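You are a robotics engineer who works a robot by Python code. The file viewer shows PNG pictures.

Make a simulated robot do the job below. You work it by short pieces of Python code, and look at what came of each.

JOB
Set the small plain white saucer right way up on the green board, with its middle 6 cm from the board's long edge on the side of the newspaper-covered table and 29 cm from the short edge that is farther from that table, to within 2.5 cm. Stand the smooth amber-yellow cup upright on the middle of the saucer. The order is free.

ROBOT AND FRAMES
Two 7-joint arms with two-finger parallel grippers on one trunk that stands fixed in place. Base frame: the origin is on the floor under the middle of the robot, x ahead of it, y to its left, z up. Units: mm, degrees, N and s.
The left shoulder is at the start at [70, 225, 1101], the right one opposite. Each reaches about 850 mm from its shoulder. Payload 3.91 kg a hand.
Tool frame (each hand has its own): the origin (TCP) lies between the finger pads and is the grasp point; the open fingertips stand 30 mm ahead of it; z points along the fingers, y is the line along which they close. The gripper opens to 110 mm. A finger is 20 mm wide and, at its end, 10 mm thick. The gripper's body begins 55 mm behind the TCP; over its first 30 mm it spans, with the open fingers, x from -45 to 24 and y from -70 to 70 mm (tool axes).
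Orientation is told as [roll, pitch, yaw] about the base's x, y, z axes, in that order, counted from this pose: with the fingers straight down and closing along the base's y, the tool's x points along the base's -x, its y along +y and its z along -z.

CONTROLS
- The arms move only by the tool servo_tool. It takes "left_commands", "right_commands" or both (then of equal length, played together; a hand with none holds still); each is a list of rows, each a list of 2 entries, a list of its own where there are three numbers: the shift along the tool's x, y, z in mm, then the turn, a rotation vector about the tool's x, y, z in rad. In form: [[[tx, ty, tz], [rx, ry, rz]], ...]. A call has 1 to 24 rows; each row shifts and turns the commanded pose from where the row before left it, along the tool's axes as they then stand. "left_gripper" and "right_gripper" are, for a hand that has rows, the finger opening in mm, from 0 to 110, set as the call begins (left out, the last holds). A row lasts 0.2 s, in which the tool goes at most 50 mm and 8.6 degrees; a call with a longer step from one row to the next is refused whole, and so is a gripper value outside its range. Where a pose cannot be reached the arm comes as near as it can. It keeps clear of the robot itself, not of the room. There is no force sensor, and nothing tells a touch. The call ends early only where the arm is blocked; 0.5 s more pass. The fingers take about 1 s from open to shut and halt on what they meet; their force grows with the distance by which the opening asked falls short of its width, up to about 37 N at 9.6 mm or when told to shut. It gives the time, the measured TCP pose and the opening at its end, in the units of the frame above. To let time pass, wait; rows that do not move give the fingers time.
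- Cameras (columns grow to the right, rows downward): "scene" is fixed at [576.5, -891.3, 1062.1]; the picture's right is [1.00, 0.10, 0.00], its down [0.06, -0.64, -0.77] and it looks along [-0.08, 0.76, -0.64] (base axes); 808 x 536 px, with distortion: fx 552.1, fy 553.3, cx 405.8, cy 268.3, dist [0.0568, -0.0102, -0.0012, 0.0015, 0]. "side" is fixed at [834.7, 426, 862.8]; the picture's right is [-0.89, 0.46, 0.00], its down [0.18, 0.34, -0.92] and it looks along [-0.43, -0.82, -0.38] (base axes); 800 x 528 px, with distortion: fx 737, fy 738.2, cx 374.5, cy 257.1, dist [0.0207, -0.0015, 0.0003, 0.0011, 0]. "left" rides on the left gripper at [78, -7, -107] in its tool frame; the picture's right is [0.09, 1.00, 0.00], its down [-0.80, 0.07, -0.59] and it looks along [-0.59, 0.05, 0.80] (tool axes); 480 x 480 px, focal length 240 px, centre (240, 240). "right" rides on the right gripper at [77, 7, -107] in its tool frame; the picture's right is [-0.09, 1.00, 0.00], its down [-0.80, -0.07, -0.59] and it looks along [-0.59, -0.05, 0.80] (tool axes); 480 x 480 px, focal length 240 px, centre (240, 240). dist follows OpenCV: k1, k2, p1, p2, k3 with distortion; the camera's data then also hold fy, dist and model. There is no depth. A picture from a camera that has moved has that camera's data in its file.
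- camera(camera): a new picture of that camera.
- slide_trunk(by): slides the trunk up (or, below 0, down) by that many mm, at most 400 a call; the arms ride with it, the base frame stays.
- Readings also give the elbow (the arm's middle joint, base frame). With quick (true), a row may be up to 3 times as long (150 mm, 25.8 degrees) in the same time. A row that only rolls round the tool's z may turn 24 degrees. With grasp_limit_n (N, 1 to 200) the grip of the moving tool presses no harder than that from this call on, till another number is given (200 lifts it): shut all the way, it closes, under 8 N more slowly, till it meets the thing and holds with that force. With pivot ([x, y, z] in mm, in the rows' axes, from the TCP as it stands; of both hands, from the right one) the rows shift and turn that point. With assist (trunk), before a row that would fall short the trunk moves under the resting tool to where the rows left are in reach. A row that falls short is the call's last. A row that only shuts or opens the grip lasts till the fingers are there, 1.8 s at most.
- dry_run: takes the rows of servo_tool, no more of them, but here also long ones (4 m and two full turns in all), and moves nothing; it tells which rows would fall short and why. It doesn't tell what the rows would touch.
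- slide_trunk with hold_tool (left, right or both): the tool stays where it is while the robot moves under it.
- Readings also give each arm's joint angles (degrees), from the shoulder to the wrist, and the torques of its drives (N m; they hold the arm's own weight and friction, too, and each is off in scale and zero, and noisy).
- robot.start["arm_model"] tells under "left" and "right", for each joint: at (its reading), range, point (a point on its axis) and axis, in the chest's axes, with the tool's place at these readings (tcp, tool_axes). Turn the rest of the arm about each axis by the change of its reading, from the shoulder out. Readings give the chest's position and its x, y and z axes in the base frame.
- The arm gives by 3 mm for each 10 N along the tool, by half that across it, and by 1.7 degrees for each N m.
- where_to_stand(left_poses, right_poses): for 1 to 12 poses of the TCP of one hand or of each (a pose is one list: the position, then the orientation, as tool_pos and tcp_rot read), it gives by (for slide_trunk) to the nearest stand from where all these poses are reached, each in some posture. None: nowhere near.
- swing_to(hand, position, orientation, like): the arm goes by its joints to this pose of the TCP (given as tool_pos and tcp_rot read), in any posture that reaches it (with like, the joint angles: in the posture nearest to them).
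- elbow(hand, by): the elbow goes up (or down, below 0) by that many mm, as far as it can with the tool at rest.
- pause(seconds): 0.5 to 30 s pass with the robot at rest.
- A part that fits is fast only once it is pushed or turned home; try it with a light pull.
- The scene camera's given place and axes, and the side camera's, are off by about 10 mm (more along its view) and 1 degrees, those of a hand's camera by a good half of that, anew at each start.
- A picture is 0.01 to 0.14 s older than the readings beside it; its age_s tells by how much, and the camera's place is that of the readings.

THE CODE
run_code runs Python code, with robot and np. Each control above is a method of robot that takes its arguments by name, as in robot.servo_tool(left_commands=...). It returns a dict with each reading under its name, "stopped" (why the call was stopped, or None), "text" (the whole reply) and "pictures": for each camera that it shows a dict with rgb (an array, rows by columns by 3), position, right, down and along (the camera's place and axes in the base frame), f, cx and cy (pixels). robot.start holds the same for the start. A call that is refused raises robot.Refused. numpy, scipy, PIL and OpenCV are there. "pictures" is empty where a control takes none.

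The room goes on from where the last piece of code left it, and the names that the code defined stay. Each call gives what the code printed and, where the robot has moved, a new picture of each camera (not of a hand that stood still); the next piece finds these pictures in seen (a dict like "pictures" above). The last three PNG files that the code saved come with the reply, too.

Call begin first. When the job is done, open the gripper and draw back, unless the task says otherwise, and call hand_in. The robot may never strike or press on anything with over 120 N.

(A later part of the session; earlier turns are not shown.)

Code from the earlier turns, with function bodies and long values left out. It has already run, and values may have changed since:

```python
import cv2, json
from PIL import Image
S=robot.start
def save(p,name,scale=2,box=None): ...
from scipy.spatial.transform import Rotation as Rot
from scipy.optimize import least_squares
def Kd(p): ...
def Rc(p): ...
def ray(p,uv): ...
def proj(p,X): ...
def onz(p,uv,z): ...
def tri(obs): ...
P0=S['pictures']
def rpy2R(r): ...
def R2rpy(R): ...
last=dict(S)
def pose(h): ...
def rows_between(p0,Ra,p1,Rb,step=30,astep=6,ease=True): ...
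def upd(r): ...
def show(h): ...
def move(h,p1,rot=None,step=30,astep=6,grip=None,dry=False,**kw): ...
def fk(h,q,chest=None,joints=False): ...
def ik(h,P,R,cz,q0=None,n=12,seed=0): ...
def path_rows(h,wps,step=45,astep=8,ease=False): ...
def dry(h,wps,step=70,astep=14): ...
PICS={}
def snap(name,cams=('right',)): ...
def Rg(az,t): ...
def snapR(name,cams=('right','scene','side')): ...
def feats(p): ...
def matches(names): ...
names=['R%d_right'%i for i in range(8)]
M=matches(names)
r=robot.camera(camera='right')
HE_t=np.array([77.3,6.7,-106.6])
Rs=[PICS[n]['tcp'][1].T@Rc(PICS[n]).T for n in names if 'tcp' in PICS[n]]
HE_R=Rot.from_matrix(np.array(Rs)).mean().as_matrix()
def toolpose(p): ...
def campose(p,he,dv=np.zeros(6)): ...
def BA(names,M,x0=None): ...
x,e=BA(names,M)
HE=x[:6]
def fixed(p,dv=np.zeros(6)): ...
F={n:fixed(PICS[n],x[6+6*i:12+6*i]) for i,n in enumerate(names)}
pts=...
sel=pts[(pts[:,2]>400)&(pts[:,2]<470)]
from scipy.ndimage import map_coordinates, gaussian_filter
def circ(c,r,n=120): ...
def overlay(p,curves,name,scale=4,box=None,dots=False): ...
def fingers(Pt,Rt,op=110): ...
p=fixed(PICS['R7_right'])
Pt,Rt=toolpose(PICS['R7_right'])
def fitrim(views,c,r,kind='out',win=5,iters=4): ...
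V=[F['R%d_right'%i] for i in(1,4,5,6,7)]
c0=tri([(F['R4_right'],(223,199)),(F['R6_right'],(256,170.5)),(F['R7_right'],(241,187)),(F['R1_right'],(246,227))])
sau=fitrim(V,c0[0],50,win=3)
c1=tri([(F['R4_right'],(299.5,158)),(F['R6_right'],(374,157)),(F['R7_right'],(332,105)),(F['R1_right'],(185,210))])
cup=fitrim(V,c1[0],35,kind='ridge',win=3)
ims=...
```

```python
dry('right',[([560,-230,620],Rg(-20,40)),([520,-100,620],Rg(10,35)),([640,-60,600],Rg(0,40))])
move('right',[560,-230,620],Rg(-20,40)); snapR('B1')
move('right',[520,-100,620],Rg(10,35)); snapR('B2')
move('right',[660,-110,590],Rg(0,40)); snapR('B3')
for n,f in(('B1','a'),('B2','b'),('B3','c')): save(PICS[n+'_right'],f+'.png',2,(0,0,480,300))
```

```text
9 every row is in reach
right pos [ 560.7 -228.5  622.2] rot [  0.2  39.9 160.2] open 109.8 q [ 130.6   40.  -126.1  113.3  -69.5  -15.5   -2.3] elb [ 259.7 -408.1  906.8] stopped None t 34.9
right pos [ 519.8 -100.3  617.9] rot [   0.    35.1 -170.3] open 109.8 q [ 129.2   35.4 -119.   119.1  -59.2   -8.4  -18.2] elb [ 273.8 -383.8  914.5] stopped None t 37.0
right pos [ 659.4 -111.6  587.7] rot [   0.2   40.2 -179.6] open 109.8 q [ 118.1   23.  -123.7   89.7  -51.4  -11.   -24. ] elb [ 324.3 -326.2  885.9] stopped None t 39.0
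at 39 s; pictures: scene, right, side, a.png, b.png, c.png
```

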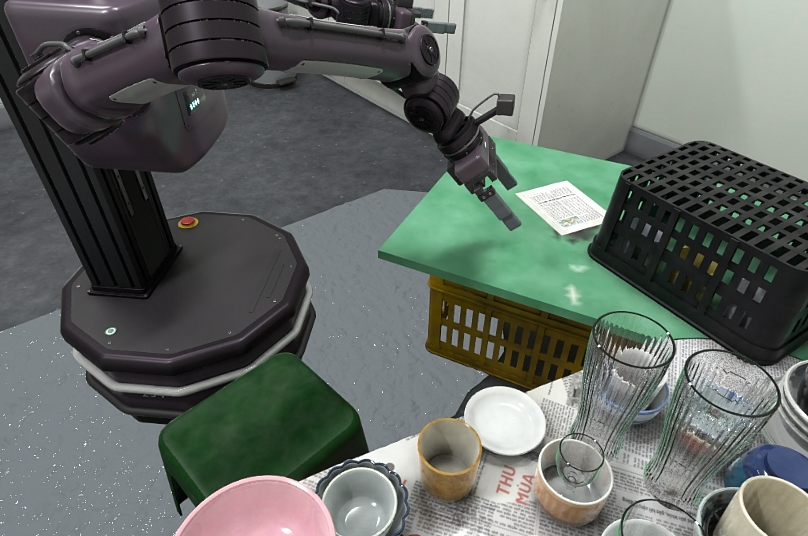

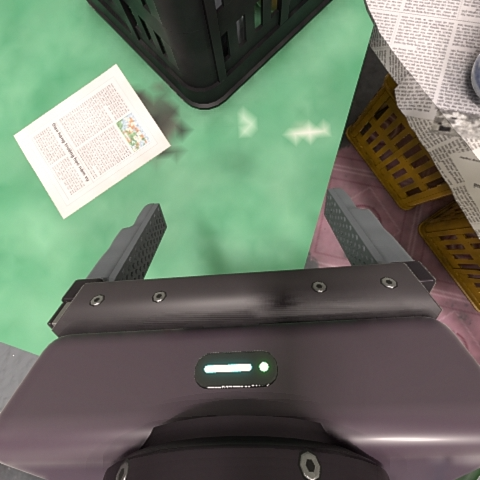

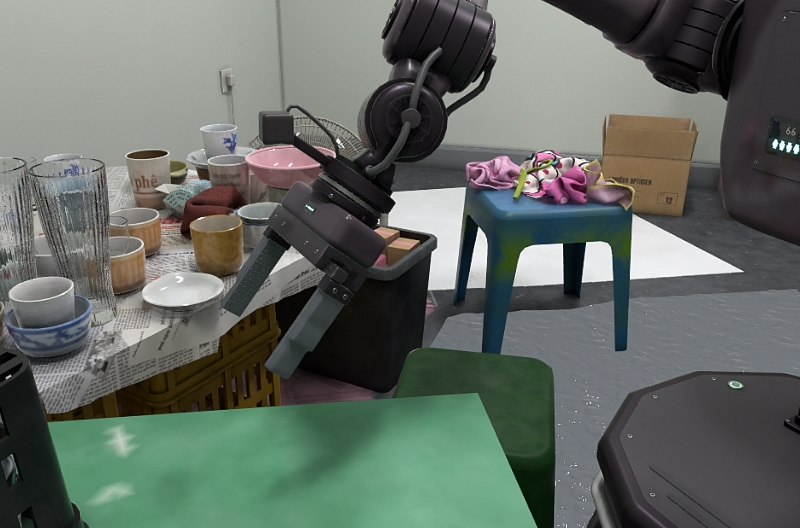

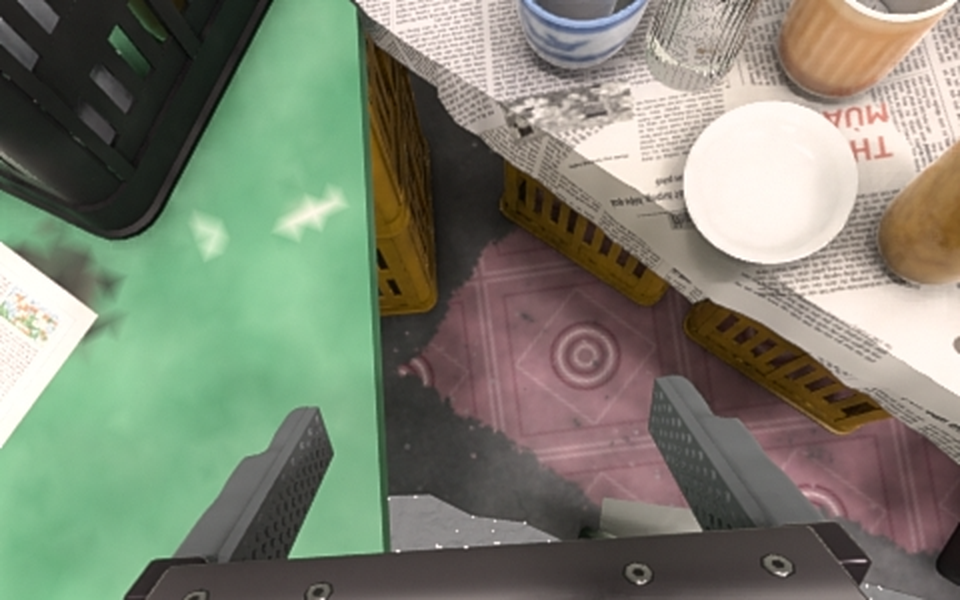

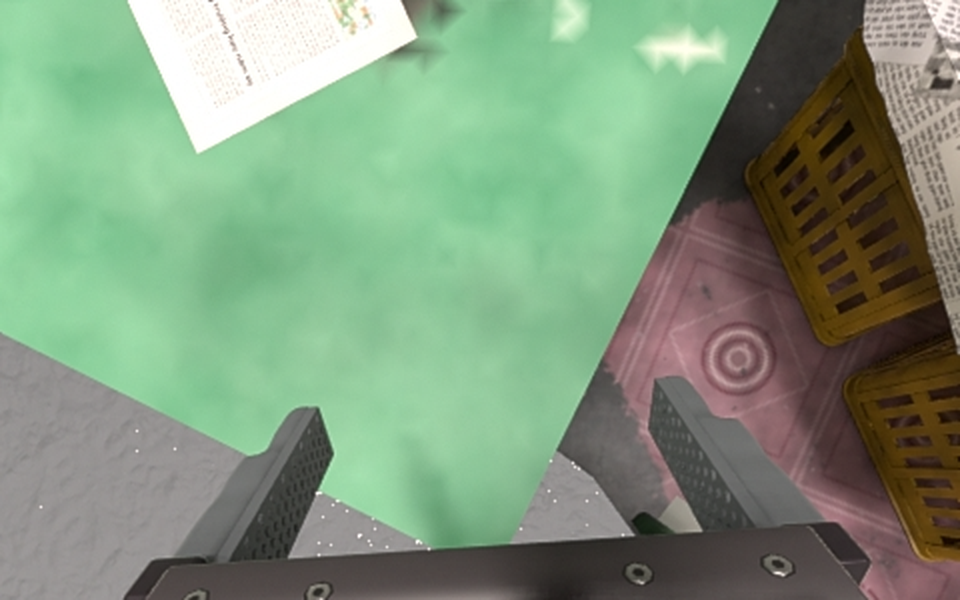

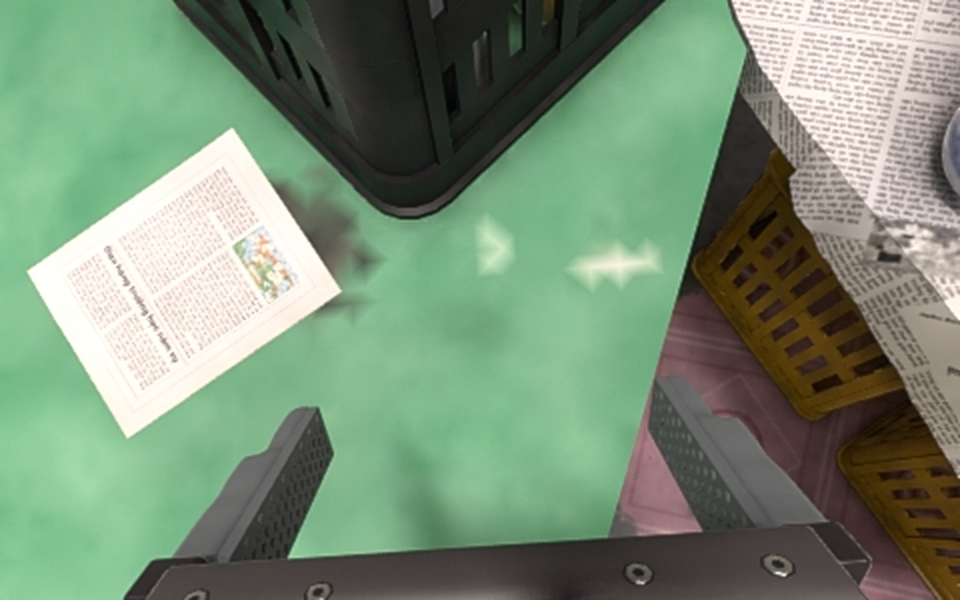

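```python
names=['R%d_right'%i for i in range(8)]+['B1_right','B2_right','B3_right']
M=matches(names);print()
x,e=BA(names,M,np.r_[x,np.zeros(18)]);HE=x[:6]
F={n:fixed(PICS[n],x[6+6*i:12+6*i]) for i,n in enumerate(names)}
B1,B2,B3=F['B1_right'],F['B2_right'],F['B3_right']
h2=lambda u,v:((u+.5)/2-.5,(v+.5)/2-.5)
print('paper c1',tri([(B1,h2(97,317)),(B2,h2(417,37)),(B3,h2(342,291))]))
print('paper c2',tri([(B2,h2(198,153)),(B3,h2(128,437))]))
print('mark',tri([(B1,h2(312,213)),(B2,h2(682,47)),(B3,h2(615,265))]))
pts=np.array([tri([(F[names[m[0]]],m[2]),(F[names[m[1]]],m[3])])[0] for m,ee in zip(M,e) if abs(ee)<0.5 and m[0]>=8])
sel=pts[(pts[:,1]>-250)&(pts[:,2]>400)&(pts[:,2]<470)];print(len(sel),np.percentile(sel[:,2],[10,25,50,75,90]))
zb=np.median(sel[:,2])
L=np.array([onz(B2,h2(777,0),zb),onz(B2,h2(669,224),zb),onz(B2,h2(513,542),zb),onz(B3,h2(748,50),zb),onz(B3,h2(609,536),zb),onz(B1,h2(359,50),zb),onz(B1,h2(383,550),zb)]);print(L)
Sh=np.array([onz(B2,h2(0,332),zb),onz(B2,h2(250,456),zb),onz(B2,h2(430,547),zb)]);print(Sh)
def line(P):
    c=P[:,:2].mean(0);u=np.linalg.svd(P[:,:2]-c)[2][0];return c,u
cL,uL=line(L);cS,uS=line(Sh);uL*=np.sign(uL[0]);uS*=np.sign(uS[1])
t=np.linalg.solve(np.c_[uL,-uS],cS-cL);C=cL+t[0]*uL
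print('corner',C,uL,uS,uL@uS,(L[:,:2]-C)@[-uL[1],uL[0]])
vL=np.array([-uL[1],uL[0]]);TG=C+290*uL+60*vL;print('target',TG)
print('crate corner',onz(B3,h2(410,217),zb))
sau=fitrim([F['R%d_right'%i] for i in(1,4,5,6,7)]+[B1],sau[:3],sau[3],win=2)
cup=fitrim([F['R%d_right'%i] for i in(1,4,5,6,7)],cup[:3],cup[3],kind='ridge',win=2)
overlay(B3,[circ([*TG,zb],51)],'a.png',2,(0,0,480,300))
```

```text
(0, 1, 35) (0, 2, 17) (0, 3, 21) (0, 4, 1) (0, 5, 2) (0, 6, 3) (0, 7, 2) (0, 8, 0) (0, 9, 16) (0, 10, 0) (1, 2, 135) (1, 3, 40) (1, 4, 48) (1, 5, 86) (1, 6, 64) (1, 7, 69) (1, 8, 45) (1, 9, 6) (1, 10, 0) (2, 3, 99) (2, 4, 67) (2, 5, 99) (2, 6, 123) (2, 7, 45) (2, 8, 118) (2, 9, 1) (2, 10, 5) (3, 4, 55) (3, 5, 94) (3, 6, 91) (3, 7, 45) (3, 8, 124) (3, 9, 1) (3, 10, 12) (4, 5, 396) (4, 6, 243) (4, 7, 184) (4, 8, 152) (4, 9, 1) (4, 10, 62) (5, 6, 442) (5, 7, 405) (5, 8, 325) (5, 9, 4) (5, 10, 170) (6, 7, 310) (6, 8, 406) (6, 9, 13) (6, 10, 158) (7, 8, 251) (7, 9, 3) (7, 10, 178) (8, 9, 63) (8, 10, 298) (9, 10, 70) 
med err 0.05803341481784429 inl 0.9715938979484482
he [3.24, -0.4, -8.05, -0.13, -0.46, 0.11] sd [0.61, 0.53, 1.03, 0.06, 0.07, 0.12]
paper c1 (array([784.31, -24.73, 451.62]), array([0.94, 0.11, 0.9 ]))
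paper c2 (array([706.97, 114.45, 448.22]), array([0.04, 0.04]))
mark (array([ 788.37, -189.39,  447.24]), array([0.62, 0.99, 0.69]))
95 [448.64 449.32 449.8  450.26 450.66]
[[ 817.44 -241.56  449.8 ]
 [ 680.62 -192.02  449.8 ]
 [ 473.86 -115.51  449.8 ]
 [ 909.78 -276.59  449.8 ]
 [ 628.61 -172.22  449.8 ]
 [ 879.66 -265.95  449.8 ]
 [ 555.24 -144.81  449.8 ]]
[[579.49 242.77 449.8 ]
 [512.41  62.32 449.8 ]
 [464.98 -62.39 449.8 ]]
corner [ 448.93 -105.87] [ 0.94 -0.35] [0.35 0.94] 0.004092990629003065 [ 0.73 -0.33 -0.39 -0.05  0.18 -0.54  0.4 ]
target [ 741.72 -150.31]
crate corner [828.16 -68.83 449.8 ]
fit [ 664.36 -457.54  467.69   51.44] med 0.10318126877617663
fit [ 594.71 -537.22  519.03   34.45] med 0.10167254404883452
at 39 s; pictures: a.png
```

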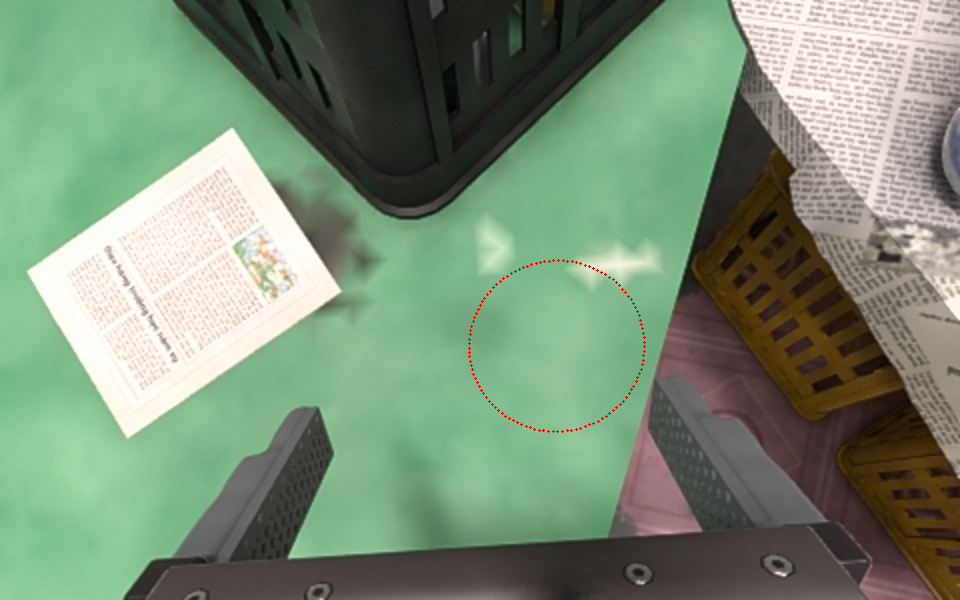

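```python
RS=Rg(-70,40); zt=RS[:,2]
GS=sau[:3]-20*zt; print(GS)
pre=GS-60*zt+[0,0,15]
dry('right',[([600,-330,590],Rg(-55,40)),(pre,RS),(GS,RS),(GS+[0,0,60],RS)])
move('right',[600,-330,590],Rg(-55,40))
move('right',pre,RS,step=20); snapR('G1')
p=fixed(PICS['G1_right']);Pt,Rt=toolpose(PICS['G1_right']);print(Pt,R2rpy(Rt))
overlay(p,[circ(sau[:3],sau[3]),circ(cup[:3],cup[3])]+fingers(GS,RS),'a.png',3,(40,0,440,290))
```

```text
[ 659.97 -445.46  483.01]
9 every row is in reach
right pos [ 601.4 -329.5  592.2] rot [ -0.3  39.7 124.6] open 109.8 q [ 120.5   32.6 -128.2   88.5  -81.   -12.5   15.9] elb [ 302.2 -373.8  881.7] stopped None t 41.8
right pos [ 645.3 -409.9  544.7] rot [  0.4  39.9 110.3] open 109.8 q [ 108.5   27.2 -131.5   61.7  -77.4   -9.2   12.2] elb [ 333.1 -347.1  835. ] stopped None t 43.9
[ 645.23 -410.11  543.35] [  0.32  39.86 110.3 ]
at 44 s; pictures: scene, right, side, a.png
```

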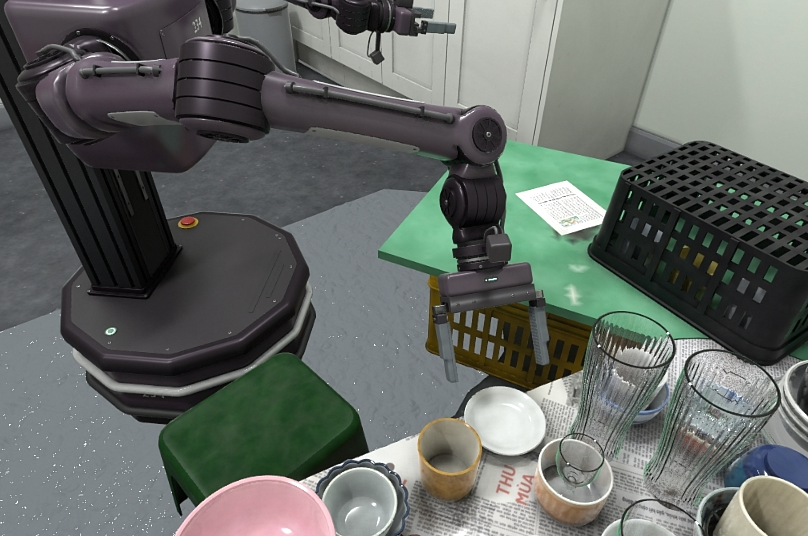

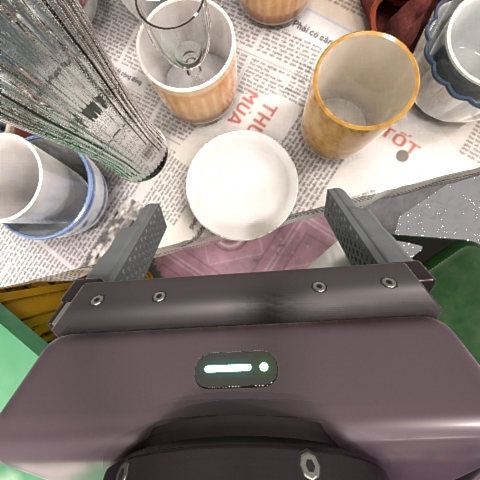

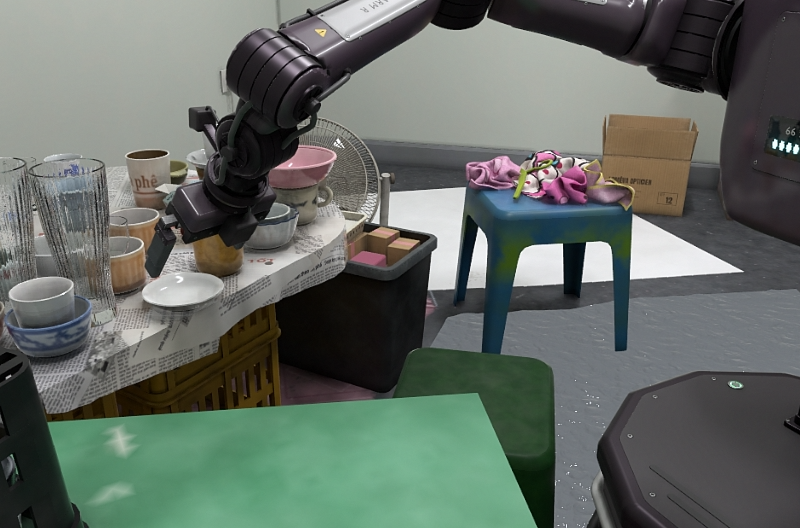

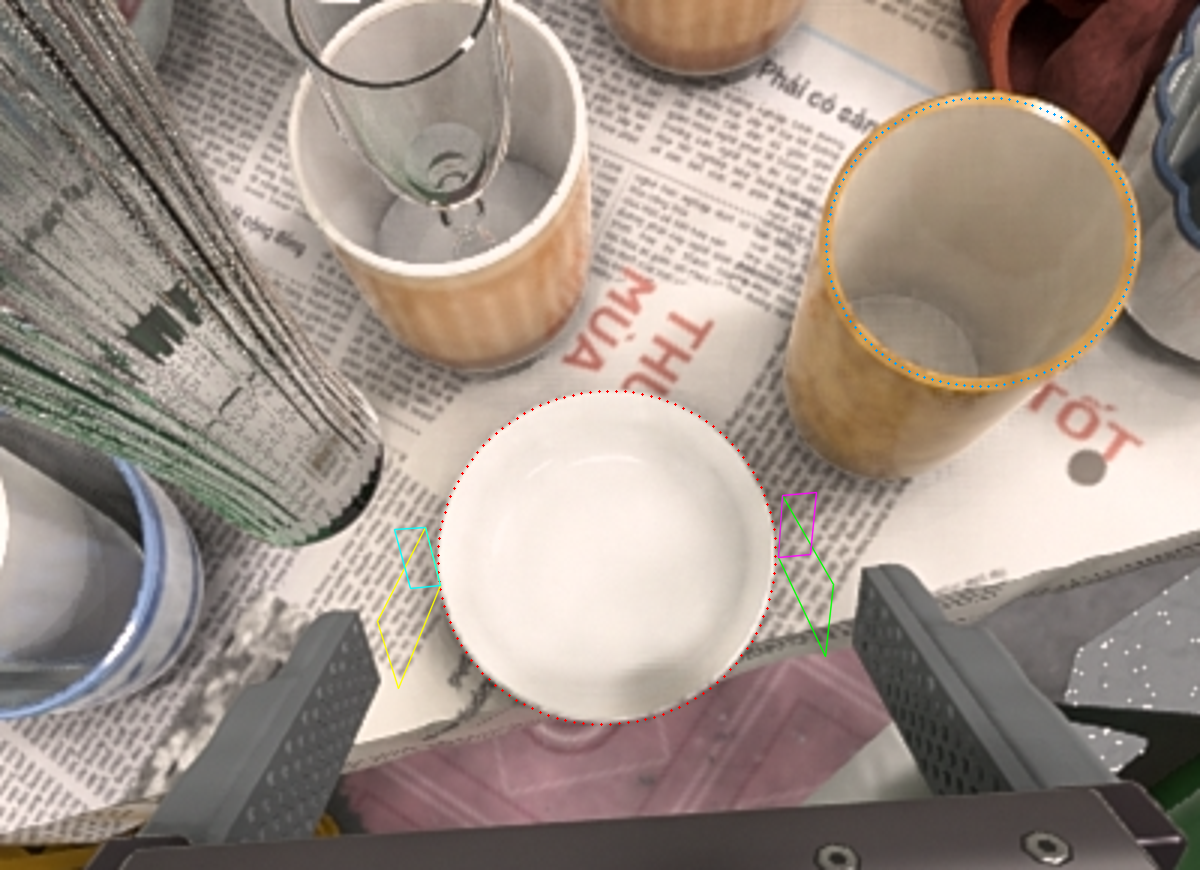

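```python
def fitrim_fixed(p,c,r,kind='out',win=4,iters=4,amask=None):
    x=np.array(c,float)
    rgb=p['rgb'].astype(float)
    g=gaussian_filter(rgb.min(2) if kind=='out' else rgb[...,0]-rgb[...,2],0.6)
    for it in range(iters):
        uv=proj(p,circ(x,r));t=np.roll(uv,-1,0)-np.roll(uv,1,0);n=np.c_[t[:,1],-t[:,0]];n/=np.linalg.norm(n,axis=1)[:,None]
        n*=np.sign(((uv-uv.mean(0))*n).sum(1))[:,None]
        s=np.arange(-win,win+.01,.1)
        pr=map_coordinates(g,[uv[:,1,None]+n[:,1,None]*s,uv[:,0,None]+n[:,0,None]*s],order=3,mode='nearest')
        sc=-np.gradient(pr,axis=1) if kind!='ridge' else pr
        q=uv+n*s[sc.argmax(1)][:,None]
        ok=(q[:,1]>2)&(q[:,1]<264)&(q[:,0]>2)&(q[:,0]<478)
        s_=least_squares(lambda x:((proj(p,circ(x,r))-q)*n).sum(1)[ok],x,loss='cauchy',f_scale=0.5);x=s_.x;win=max(1.5,win*.6)
    print('rim',x,'med',np.median(abs(s_.fun)));return x
def look(name,c,r,kind='out'):
    snapR(name);p=fixed(PICS[name+'_right']);Pt,Rt=toolpose(PICS[name+'_right'])
    c=fitrim_fixed(p,c,r,kind);ct=Rt.T@(c-Pt);print('in tool',ct,'tool',Pt,R2rpy(Rt))
    return p,Pt,Rt,c,ct
move('right',GS-28*zt+[0,0,3],RS,step=12)
p,Pt,Rt,c,ct=look('G2',sau[:3],sau[3])
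overlay(p,[circ(c,sau[3])]+fingers(Pt,Rt),'a.png',3,(40,0,440,290))
```

```text
right pos [ 653.5 -428.2  505.7] rot [  0.   40.  110.1] open 109.8 q [ 103.3   26.9 -132.5   56.5  -72.3  -10.    10.4] elb [ 341.6 -348.5  811.5] stopped None t 45.4
rim [ 664.65 -458.39  466.87] med 0.29734468935826885
in tool [-0.53  0.35 49.6 ] tool [ 654.18 -428.71  505.22] [  0.03  39.99 110.12]
at 45 s; pictures: scene, right, side, a.png
```

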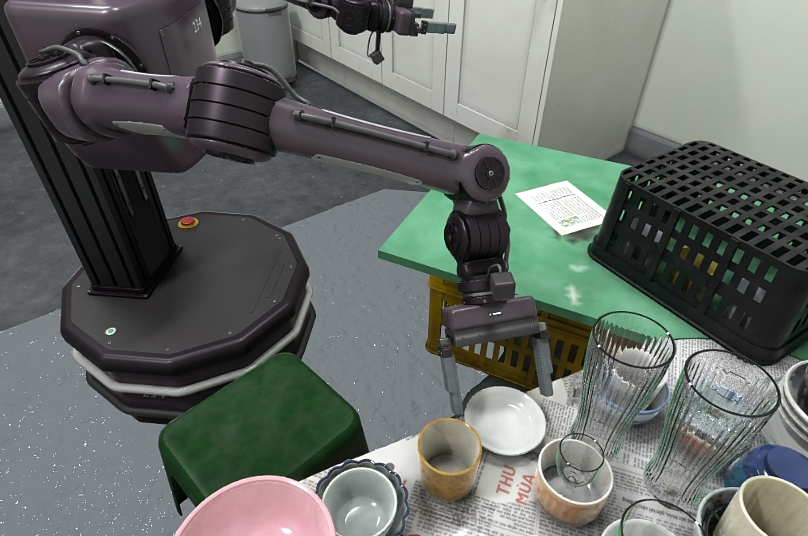

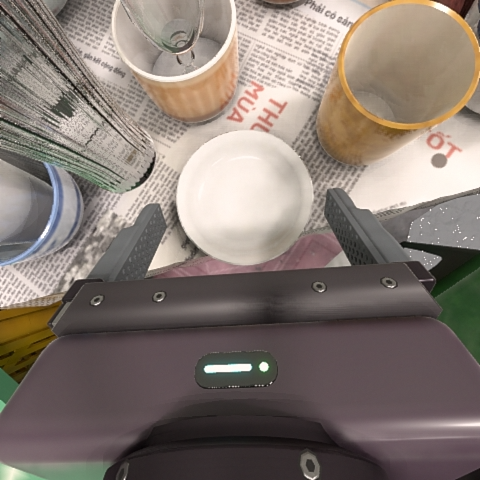

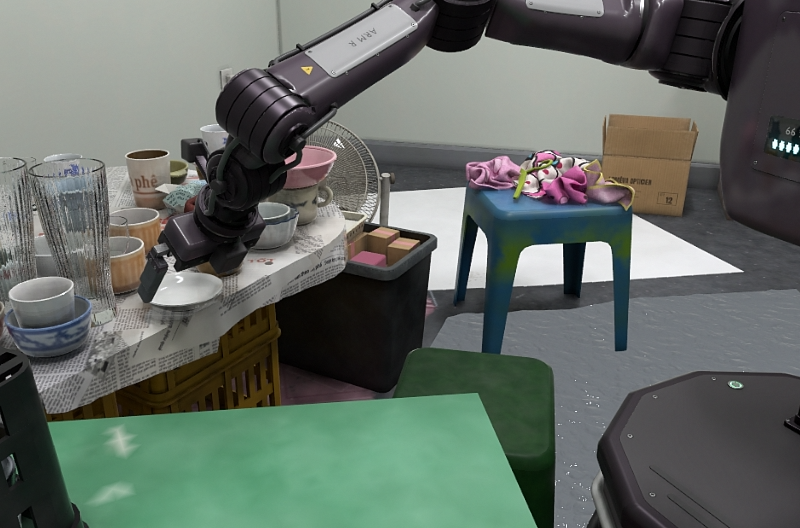

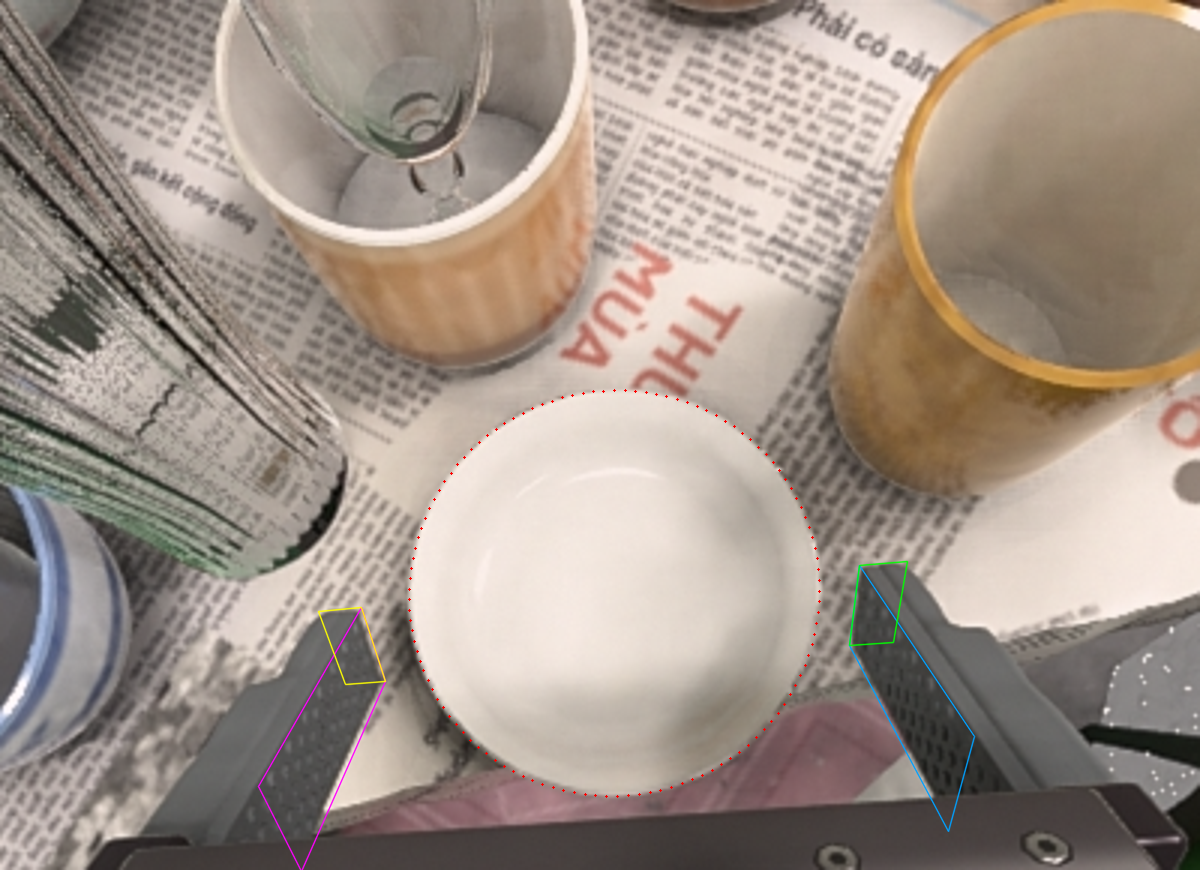

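```python
def rel(d,n=6,h='right',frame='tool',**kw):
    d=np.array(d,float)
    if frame=='base': d=pose(h)[1].T@d
    w=np.ones(n) if n<4 else np.r_[.5,np.ones(n-2),.5]; w=w/w.sum()
    rows=[[[float(a) for a in d*k],[0,0,0]] for k in w]
    r=upd(robot.servo_tool(**{h+'_commands':rows},**kw)); show(h); return r
rel([-0.3,0,28.5],8)
p,Pt,Rt,c,ct=look('G3',sau[:3],sau[3])
overlay(p,[circ(c,sau[3])]+fingers(Pt,Rt),'a.png',3,(40,0,440,290))
save(PICS['G3_scene'],'b.png',4,(400,320,620,500));save(PICS['G3_side'],'c.png',4,(80,200,300,360))
```

```text
right pos [ 660.7 -445.4  484.1] rot [  0.   40.  110.1] open 109.8 q [  97.6   27.8 -127.6   50.3  -70.5  -13.5    5.3] elb [ 340.4 -350.8  787.7] stopped None t 47.3
rim [ 665.   -458.34  465.86] med 0.30191901499118384
in tool [-1.19  1.1  22.88] tool [ 661.28 -445.    484.14] [ -0.04  40.03 110.07]
at 47 s; pictures: scene, right, side, a.png, b.png, c.png
```

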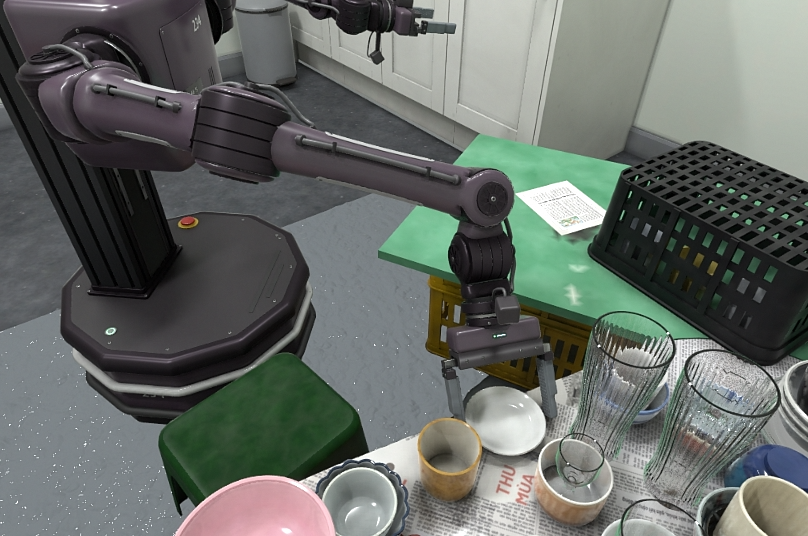

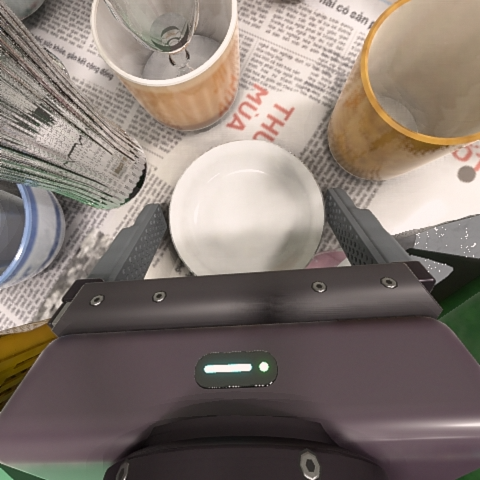

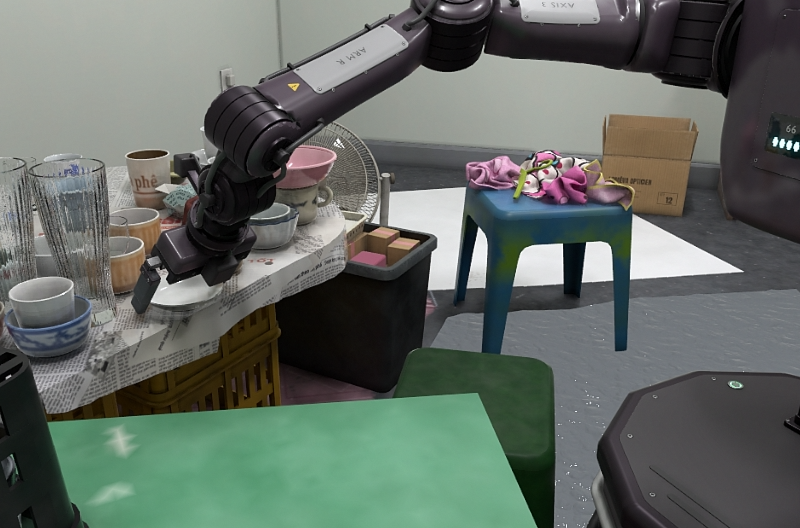

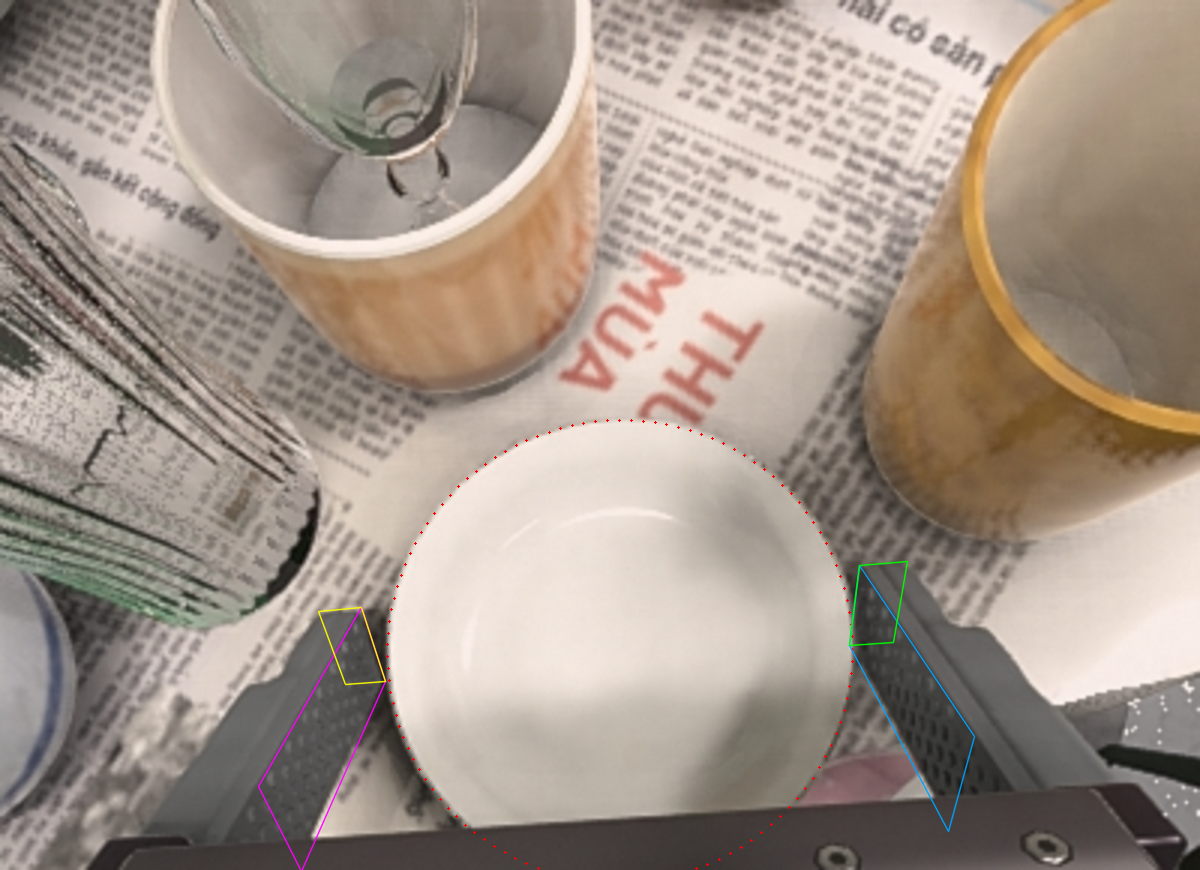

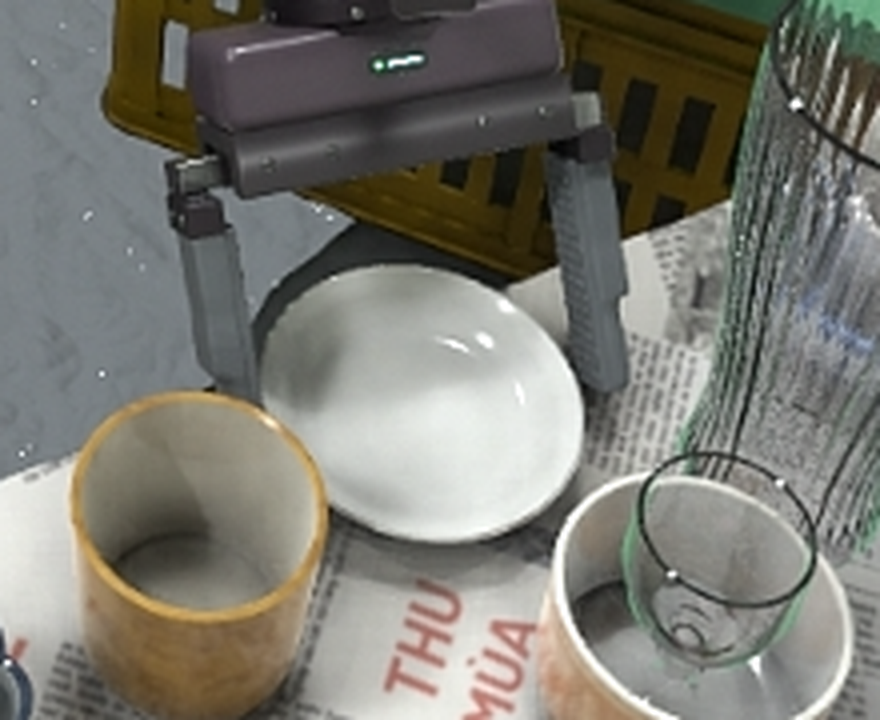

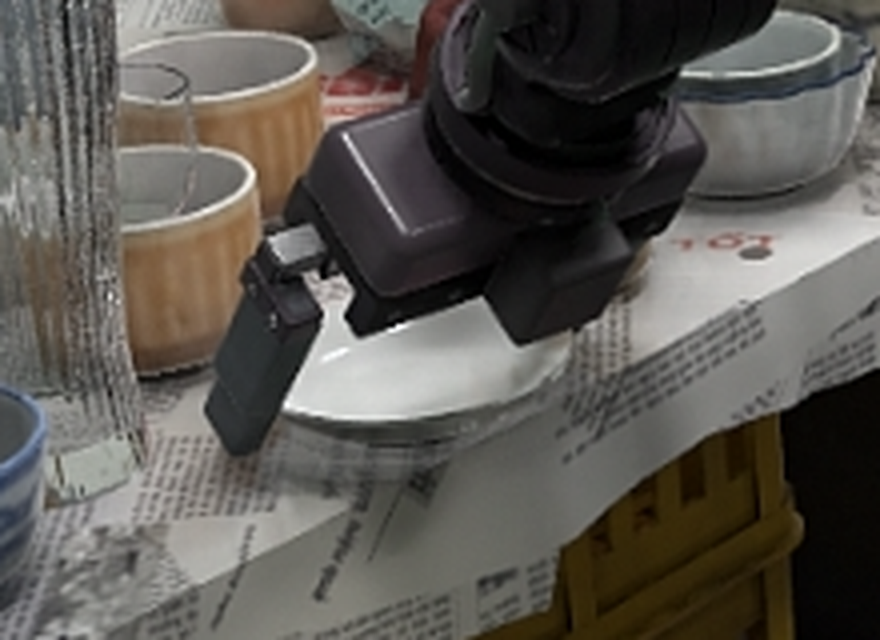

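```python
rel([-0.3,0.8,2.6],2)
r=upd(robot.servo_tool(right_commands=[[[0,0,0],[0,0,0]]]*6,right_gripper=0,grasp_limit_n=18));show('right')
p,Pt,Rt,c,ct=look('G4',sau[:3],sau[3])
overlay(p,[circ(c,sau[3])]+fingers(Pt,Rt,last['right_opening']),'a.png',3,(40,0,440,290))
save(PICS['G4_scene'],'b.png',4,(400,320,620,500));save(PICS['G4_side'],'c.png',4,(80,200,300,360))
```

```text
right pos [ 659.4 -445.7  481.8] rot [ -0.1  40.  110. ] open 109.8 q [  97.5   28.  -127.6   50.5  -70.3  -13.6    5.3] elb [ 341.1 -353.1  788. ] stopped None t 47.9
right pos [ 659.3 -445.7  481.6] rot [  0.1  40.  110.2] open 100.5 q [  97.4   27.9 -127.6   50.2  -70.4  -13.5    5.2] elb [ 345.1 -351.9  785.5] stopped None t 50.1
rim [ 664.74 -458.84  465.12] med 0.2996341992649605
in tool [ 0.01 -0.43 21.33] tool [ 659.67 -446.1   481.46] [  0.19  39.95 110.2 ]
at 50 s; pictures: scene, right, side, a.png, b.png, c.png
```

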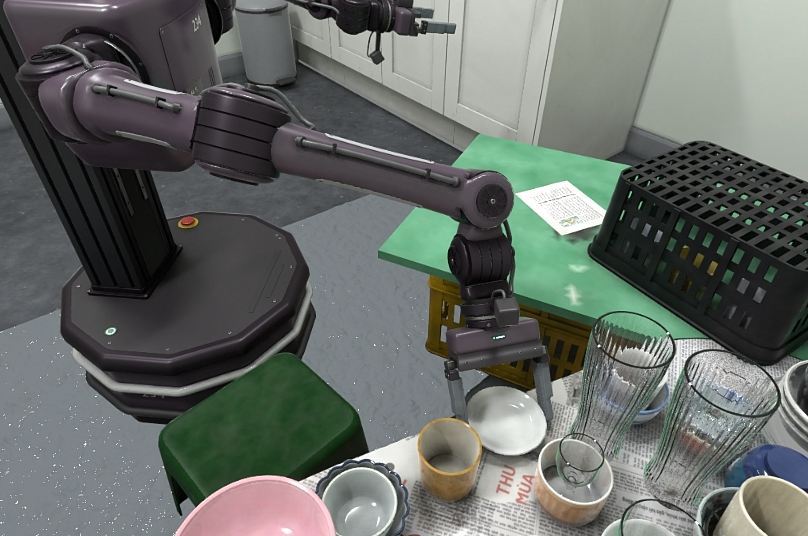

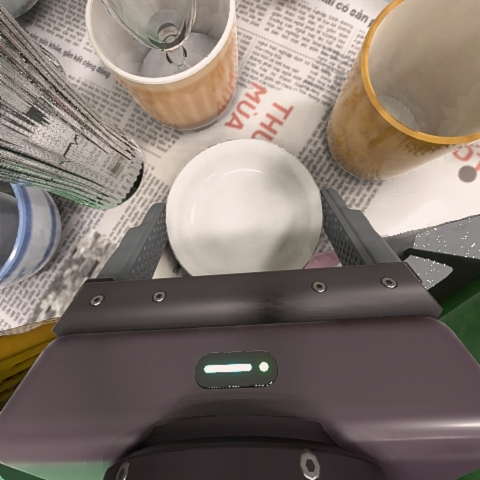

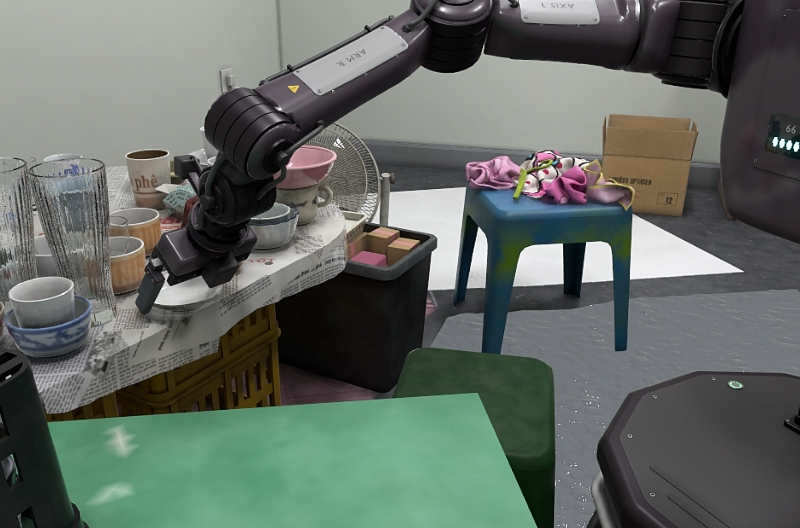

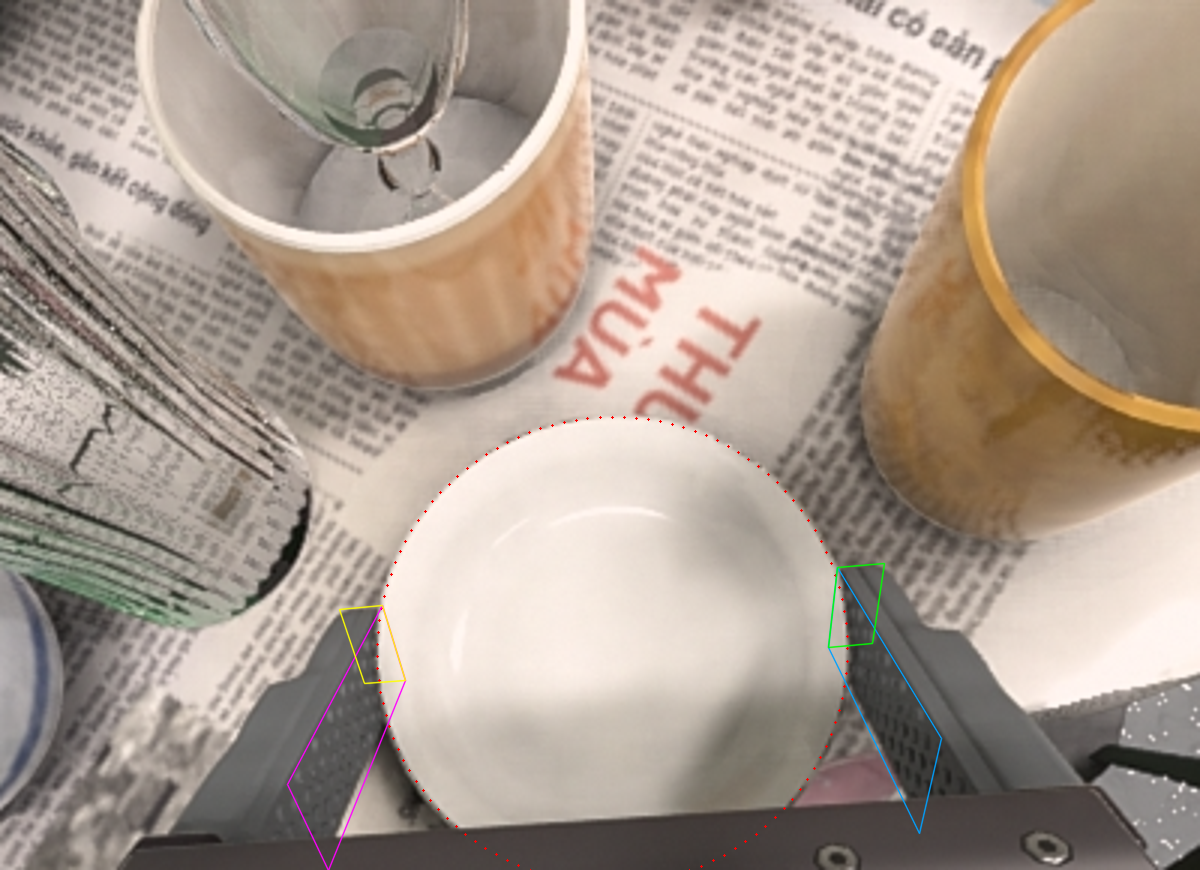

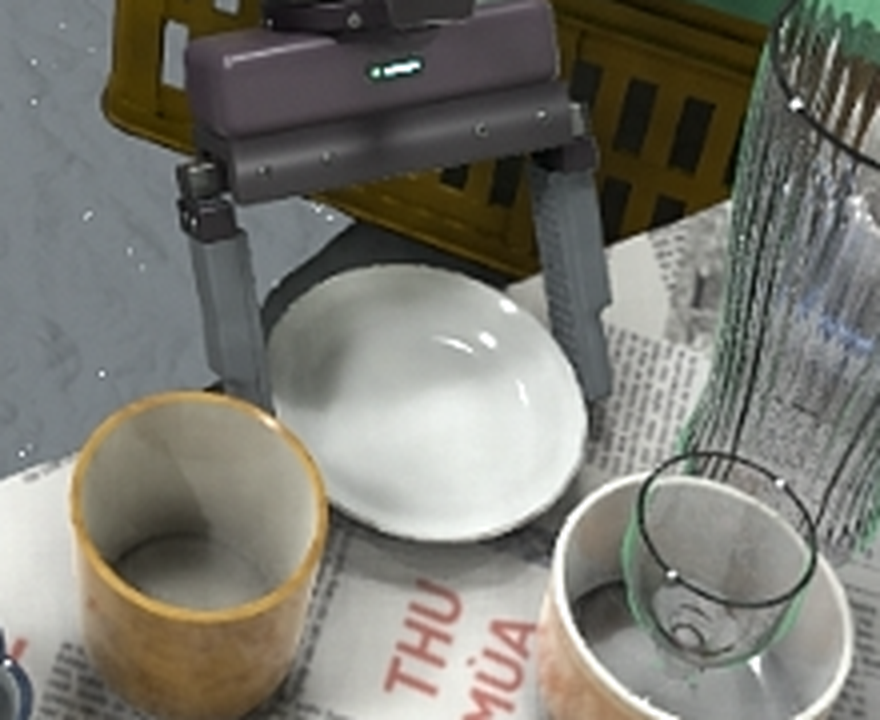

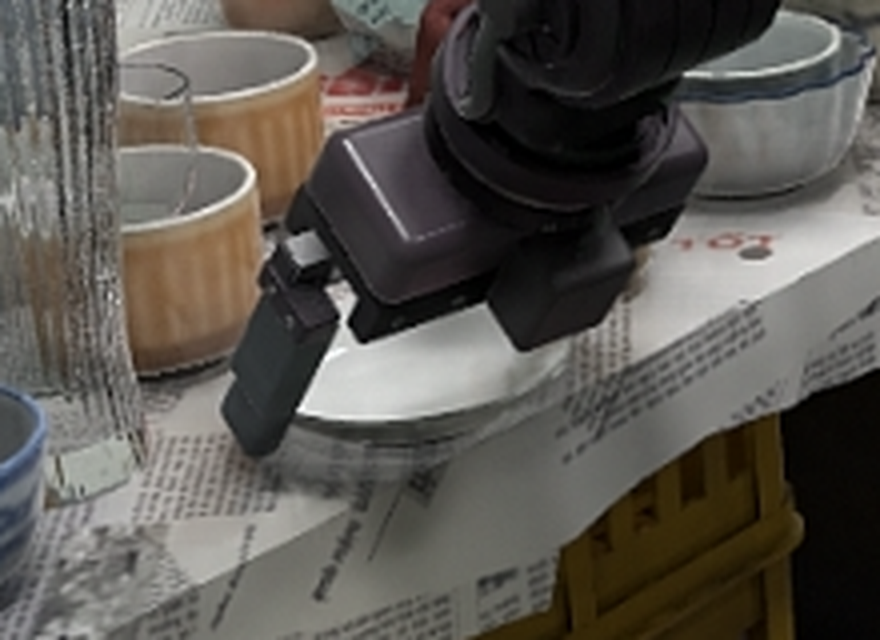

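```python
ZS_grasp=481.5
rel([0,0,15],5,frame='base')
def track(name):
    snapR(name);p=fixed(PICS[name+'_right']);Pt,Rt=toolpose(PICS[name+'_right'])
    c=fitrim_fixed(p,Pt+Rt@CT,RAD,KIND);ct=Rt.T@(c-Pt);print('in tool',ct,'tool',Pt,R2rpy(Rt));return p,Pt,Rt,c,ct
CT=ct.copy();RAD=sau[3];KIND='out'
track('G5')
upd(robot.pause(seconds=3));show('right')
p,Pt,Rt,c,ct=track('G6')
overlay(p,[circ(c,sau[3])],'a.png',3,(40,0,440,290))
save(PICS['G6_scene'],'b.png',4,(400,320,620,500));save(PICS['G6_side'],'c.png',4,(80,200,300,360))
```

```text
right pos [ 660.5 -446.2  497.2] rot [  0.2  40.  110.1] open 101.5 q [  99.1   28.3 -127.2   50.9  -71.6  -13.4    4.6] elb [ 339.8 -353.4  793.6] stopped None t 51.4
rim [ 667.92 -462.73  483.63] med 0.6801589653761655
in tool [ 4.7  -1.03 21.93] tool [ 660.92 -446.44  497.42] [  0.17  39.99 110.13]
right pos [ 660.5 -445.1  497.3] rot [  0.1  40.  110.2] open 28.5 q [  99.1   28.6 -127.1   51.4  -71.7  -13.7    4.8] elb [ 339.1 -353.5  794.2] stopped None t 54.8
rim [ 666.08 -458.22  485.83] med 1.1394094910399661
in tool [ 3.72 -0.72 17.93] tool [ 660.45 -444.97  497.17] [  0.08  40.   110.21]
at 55 s; pictures: scene, right, side, a.png, b.png, c.png
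```

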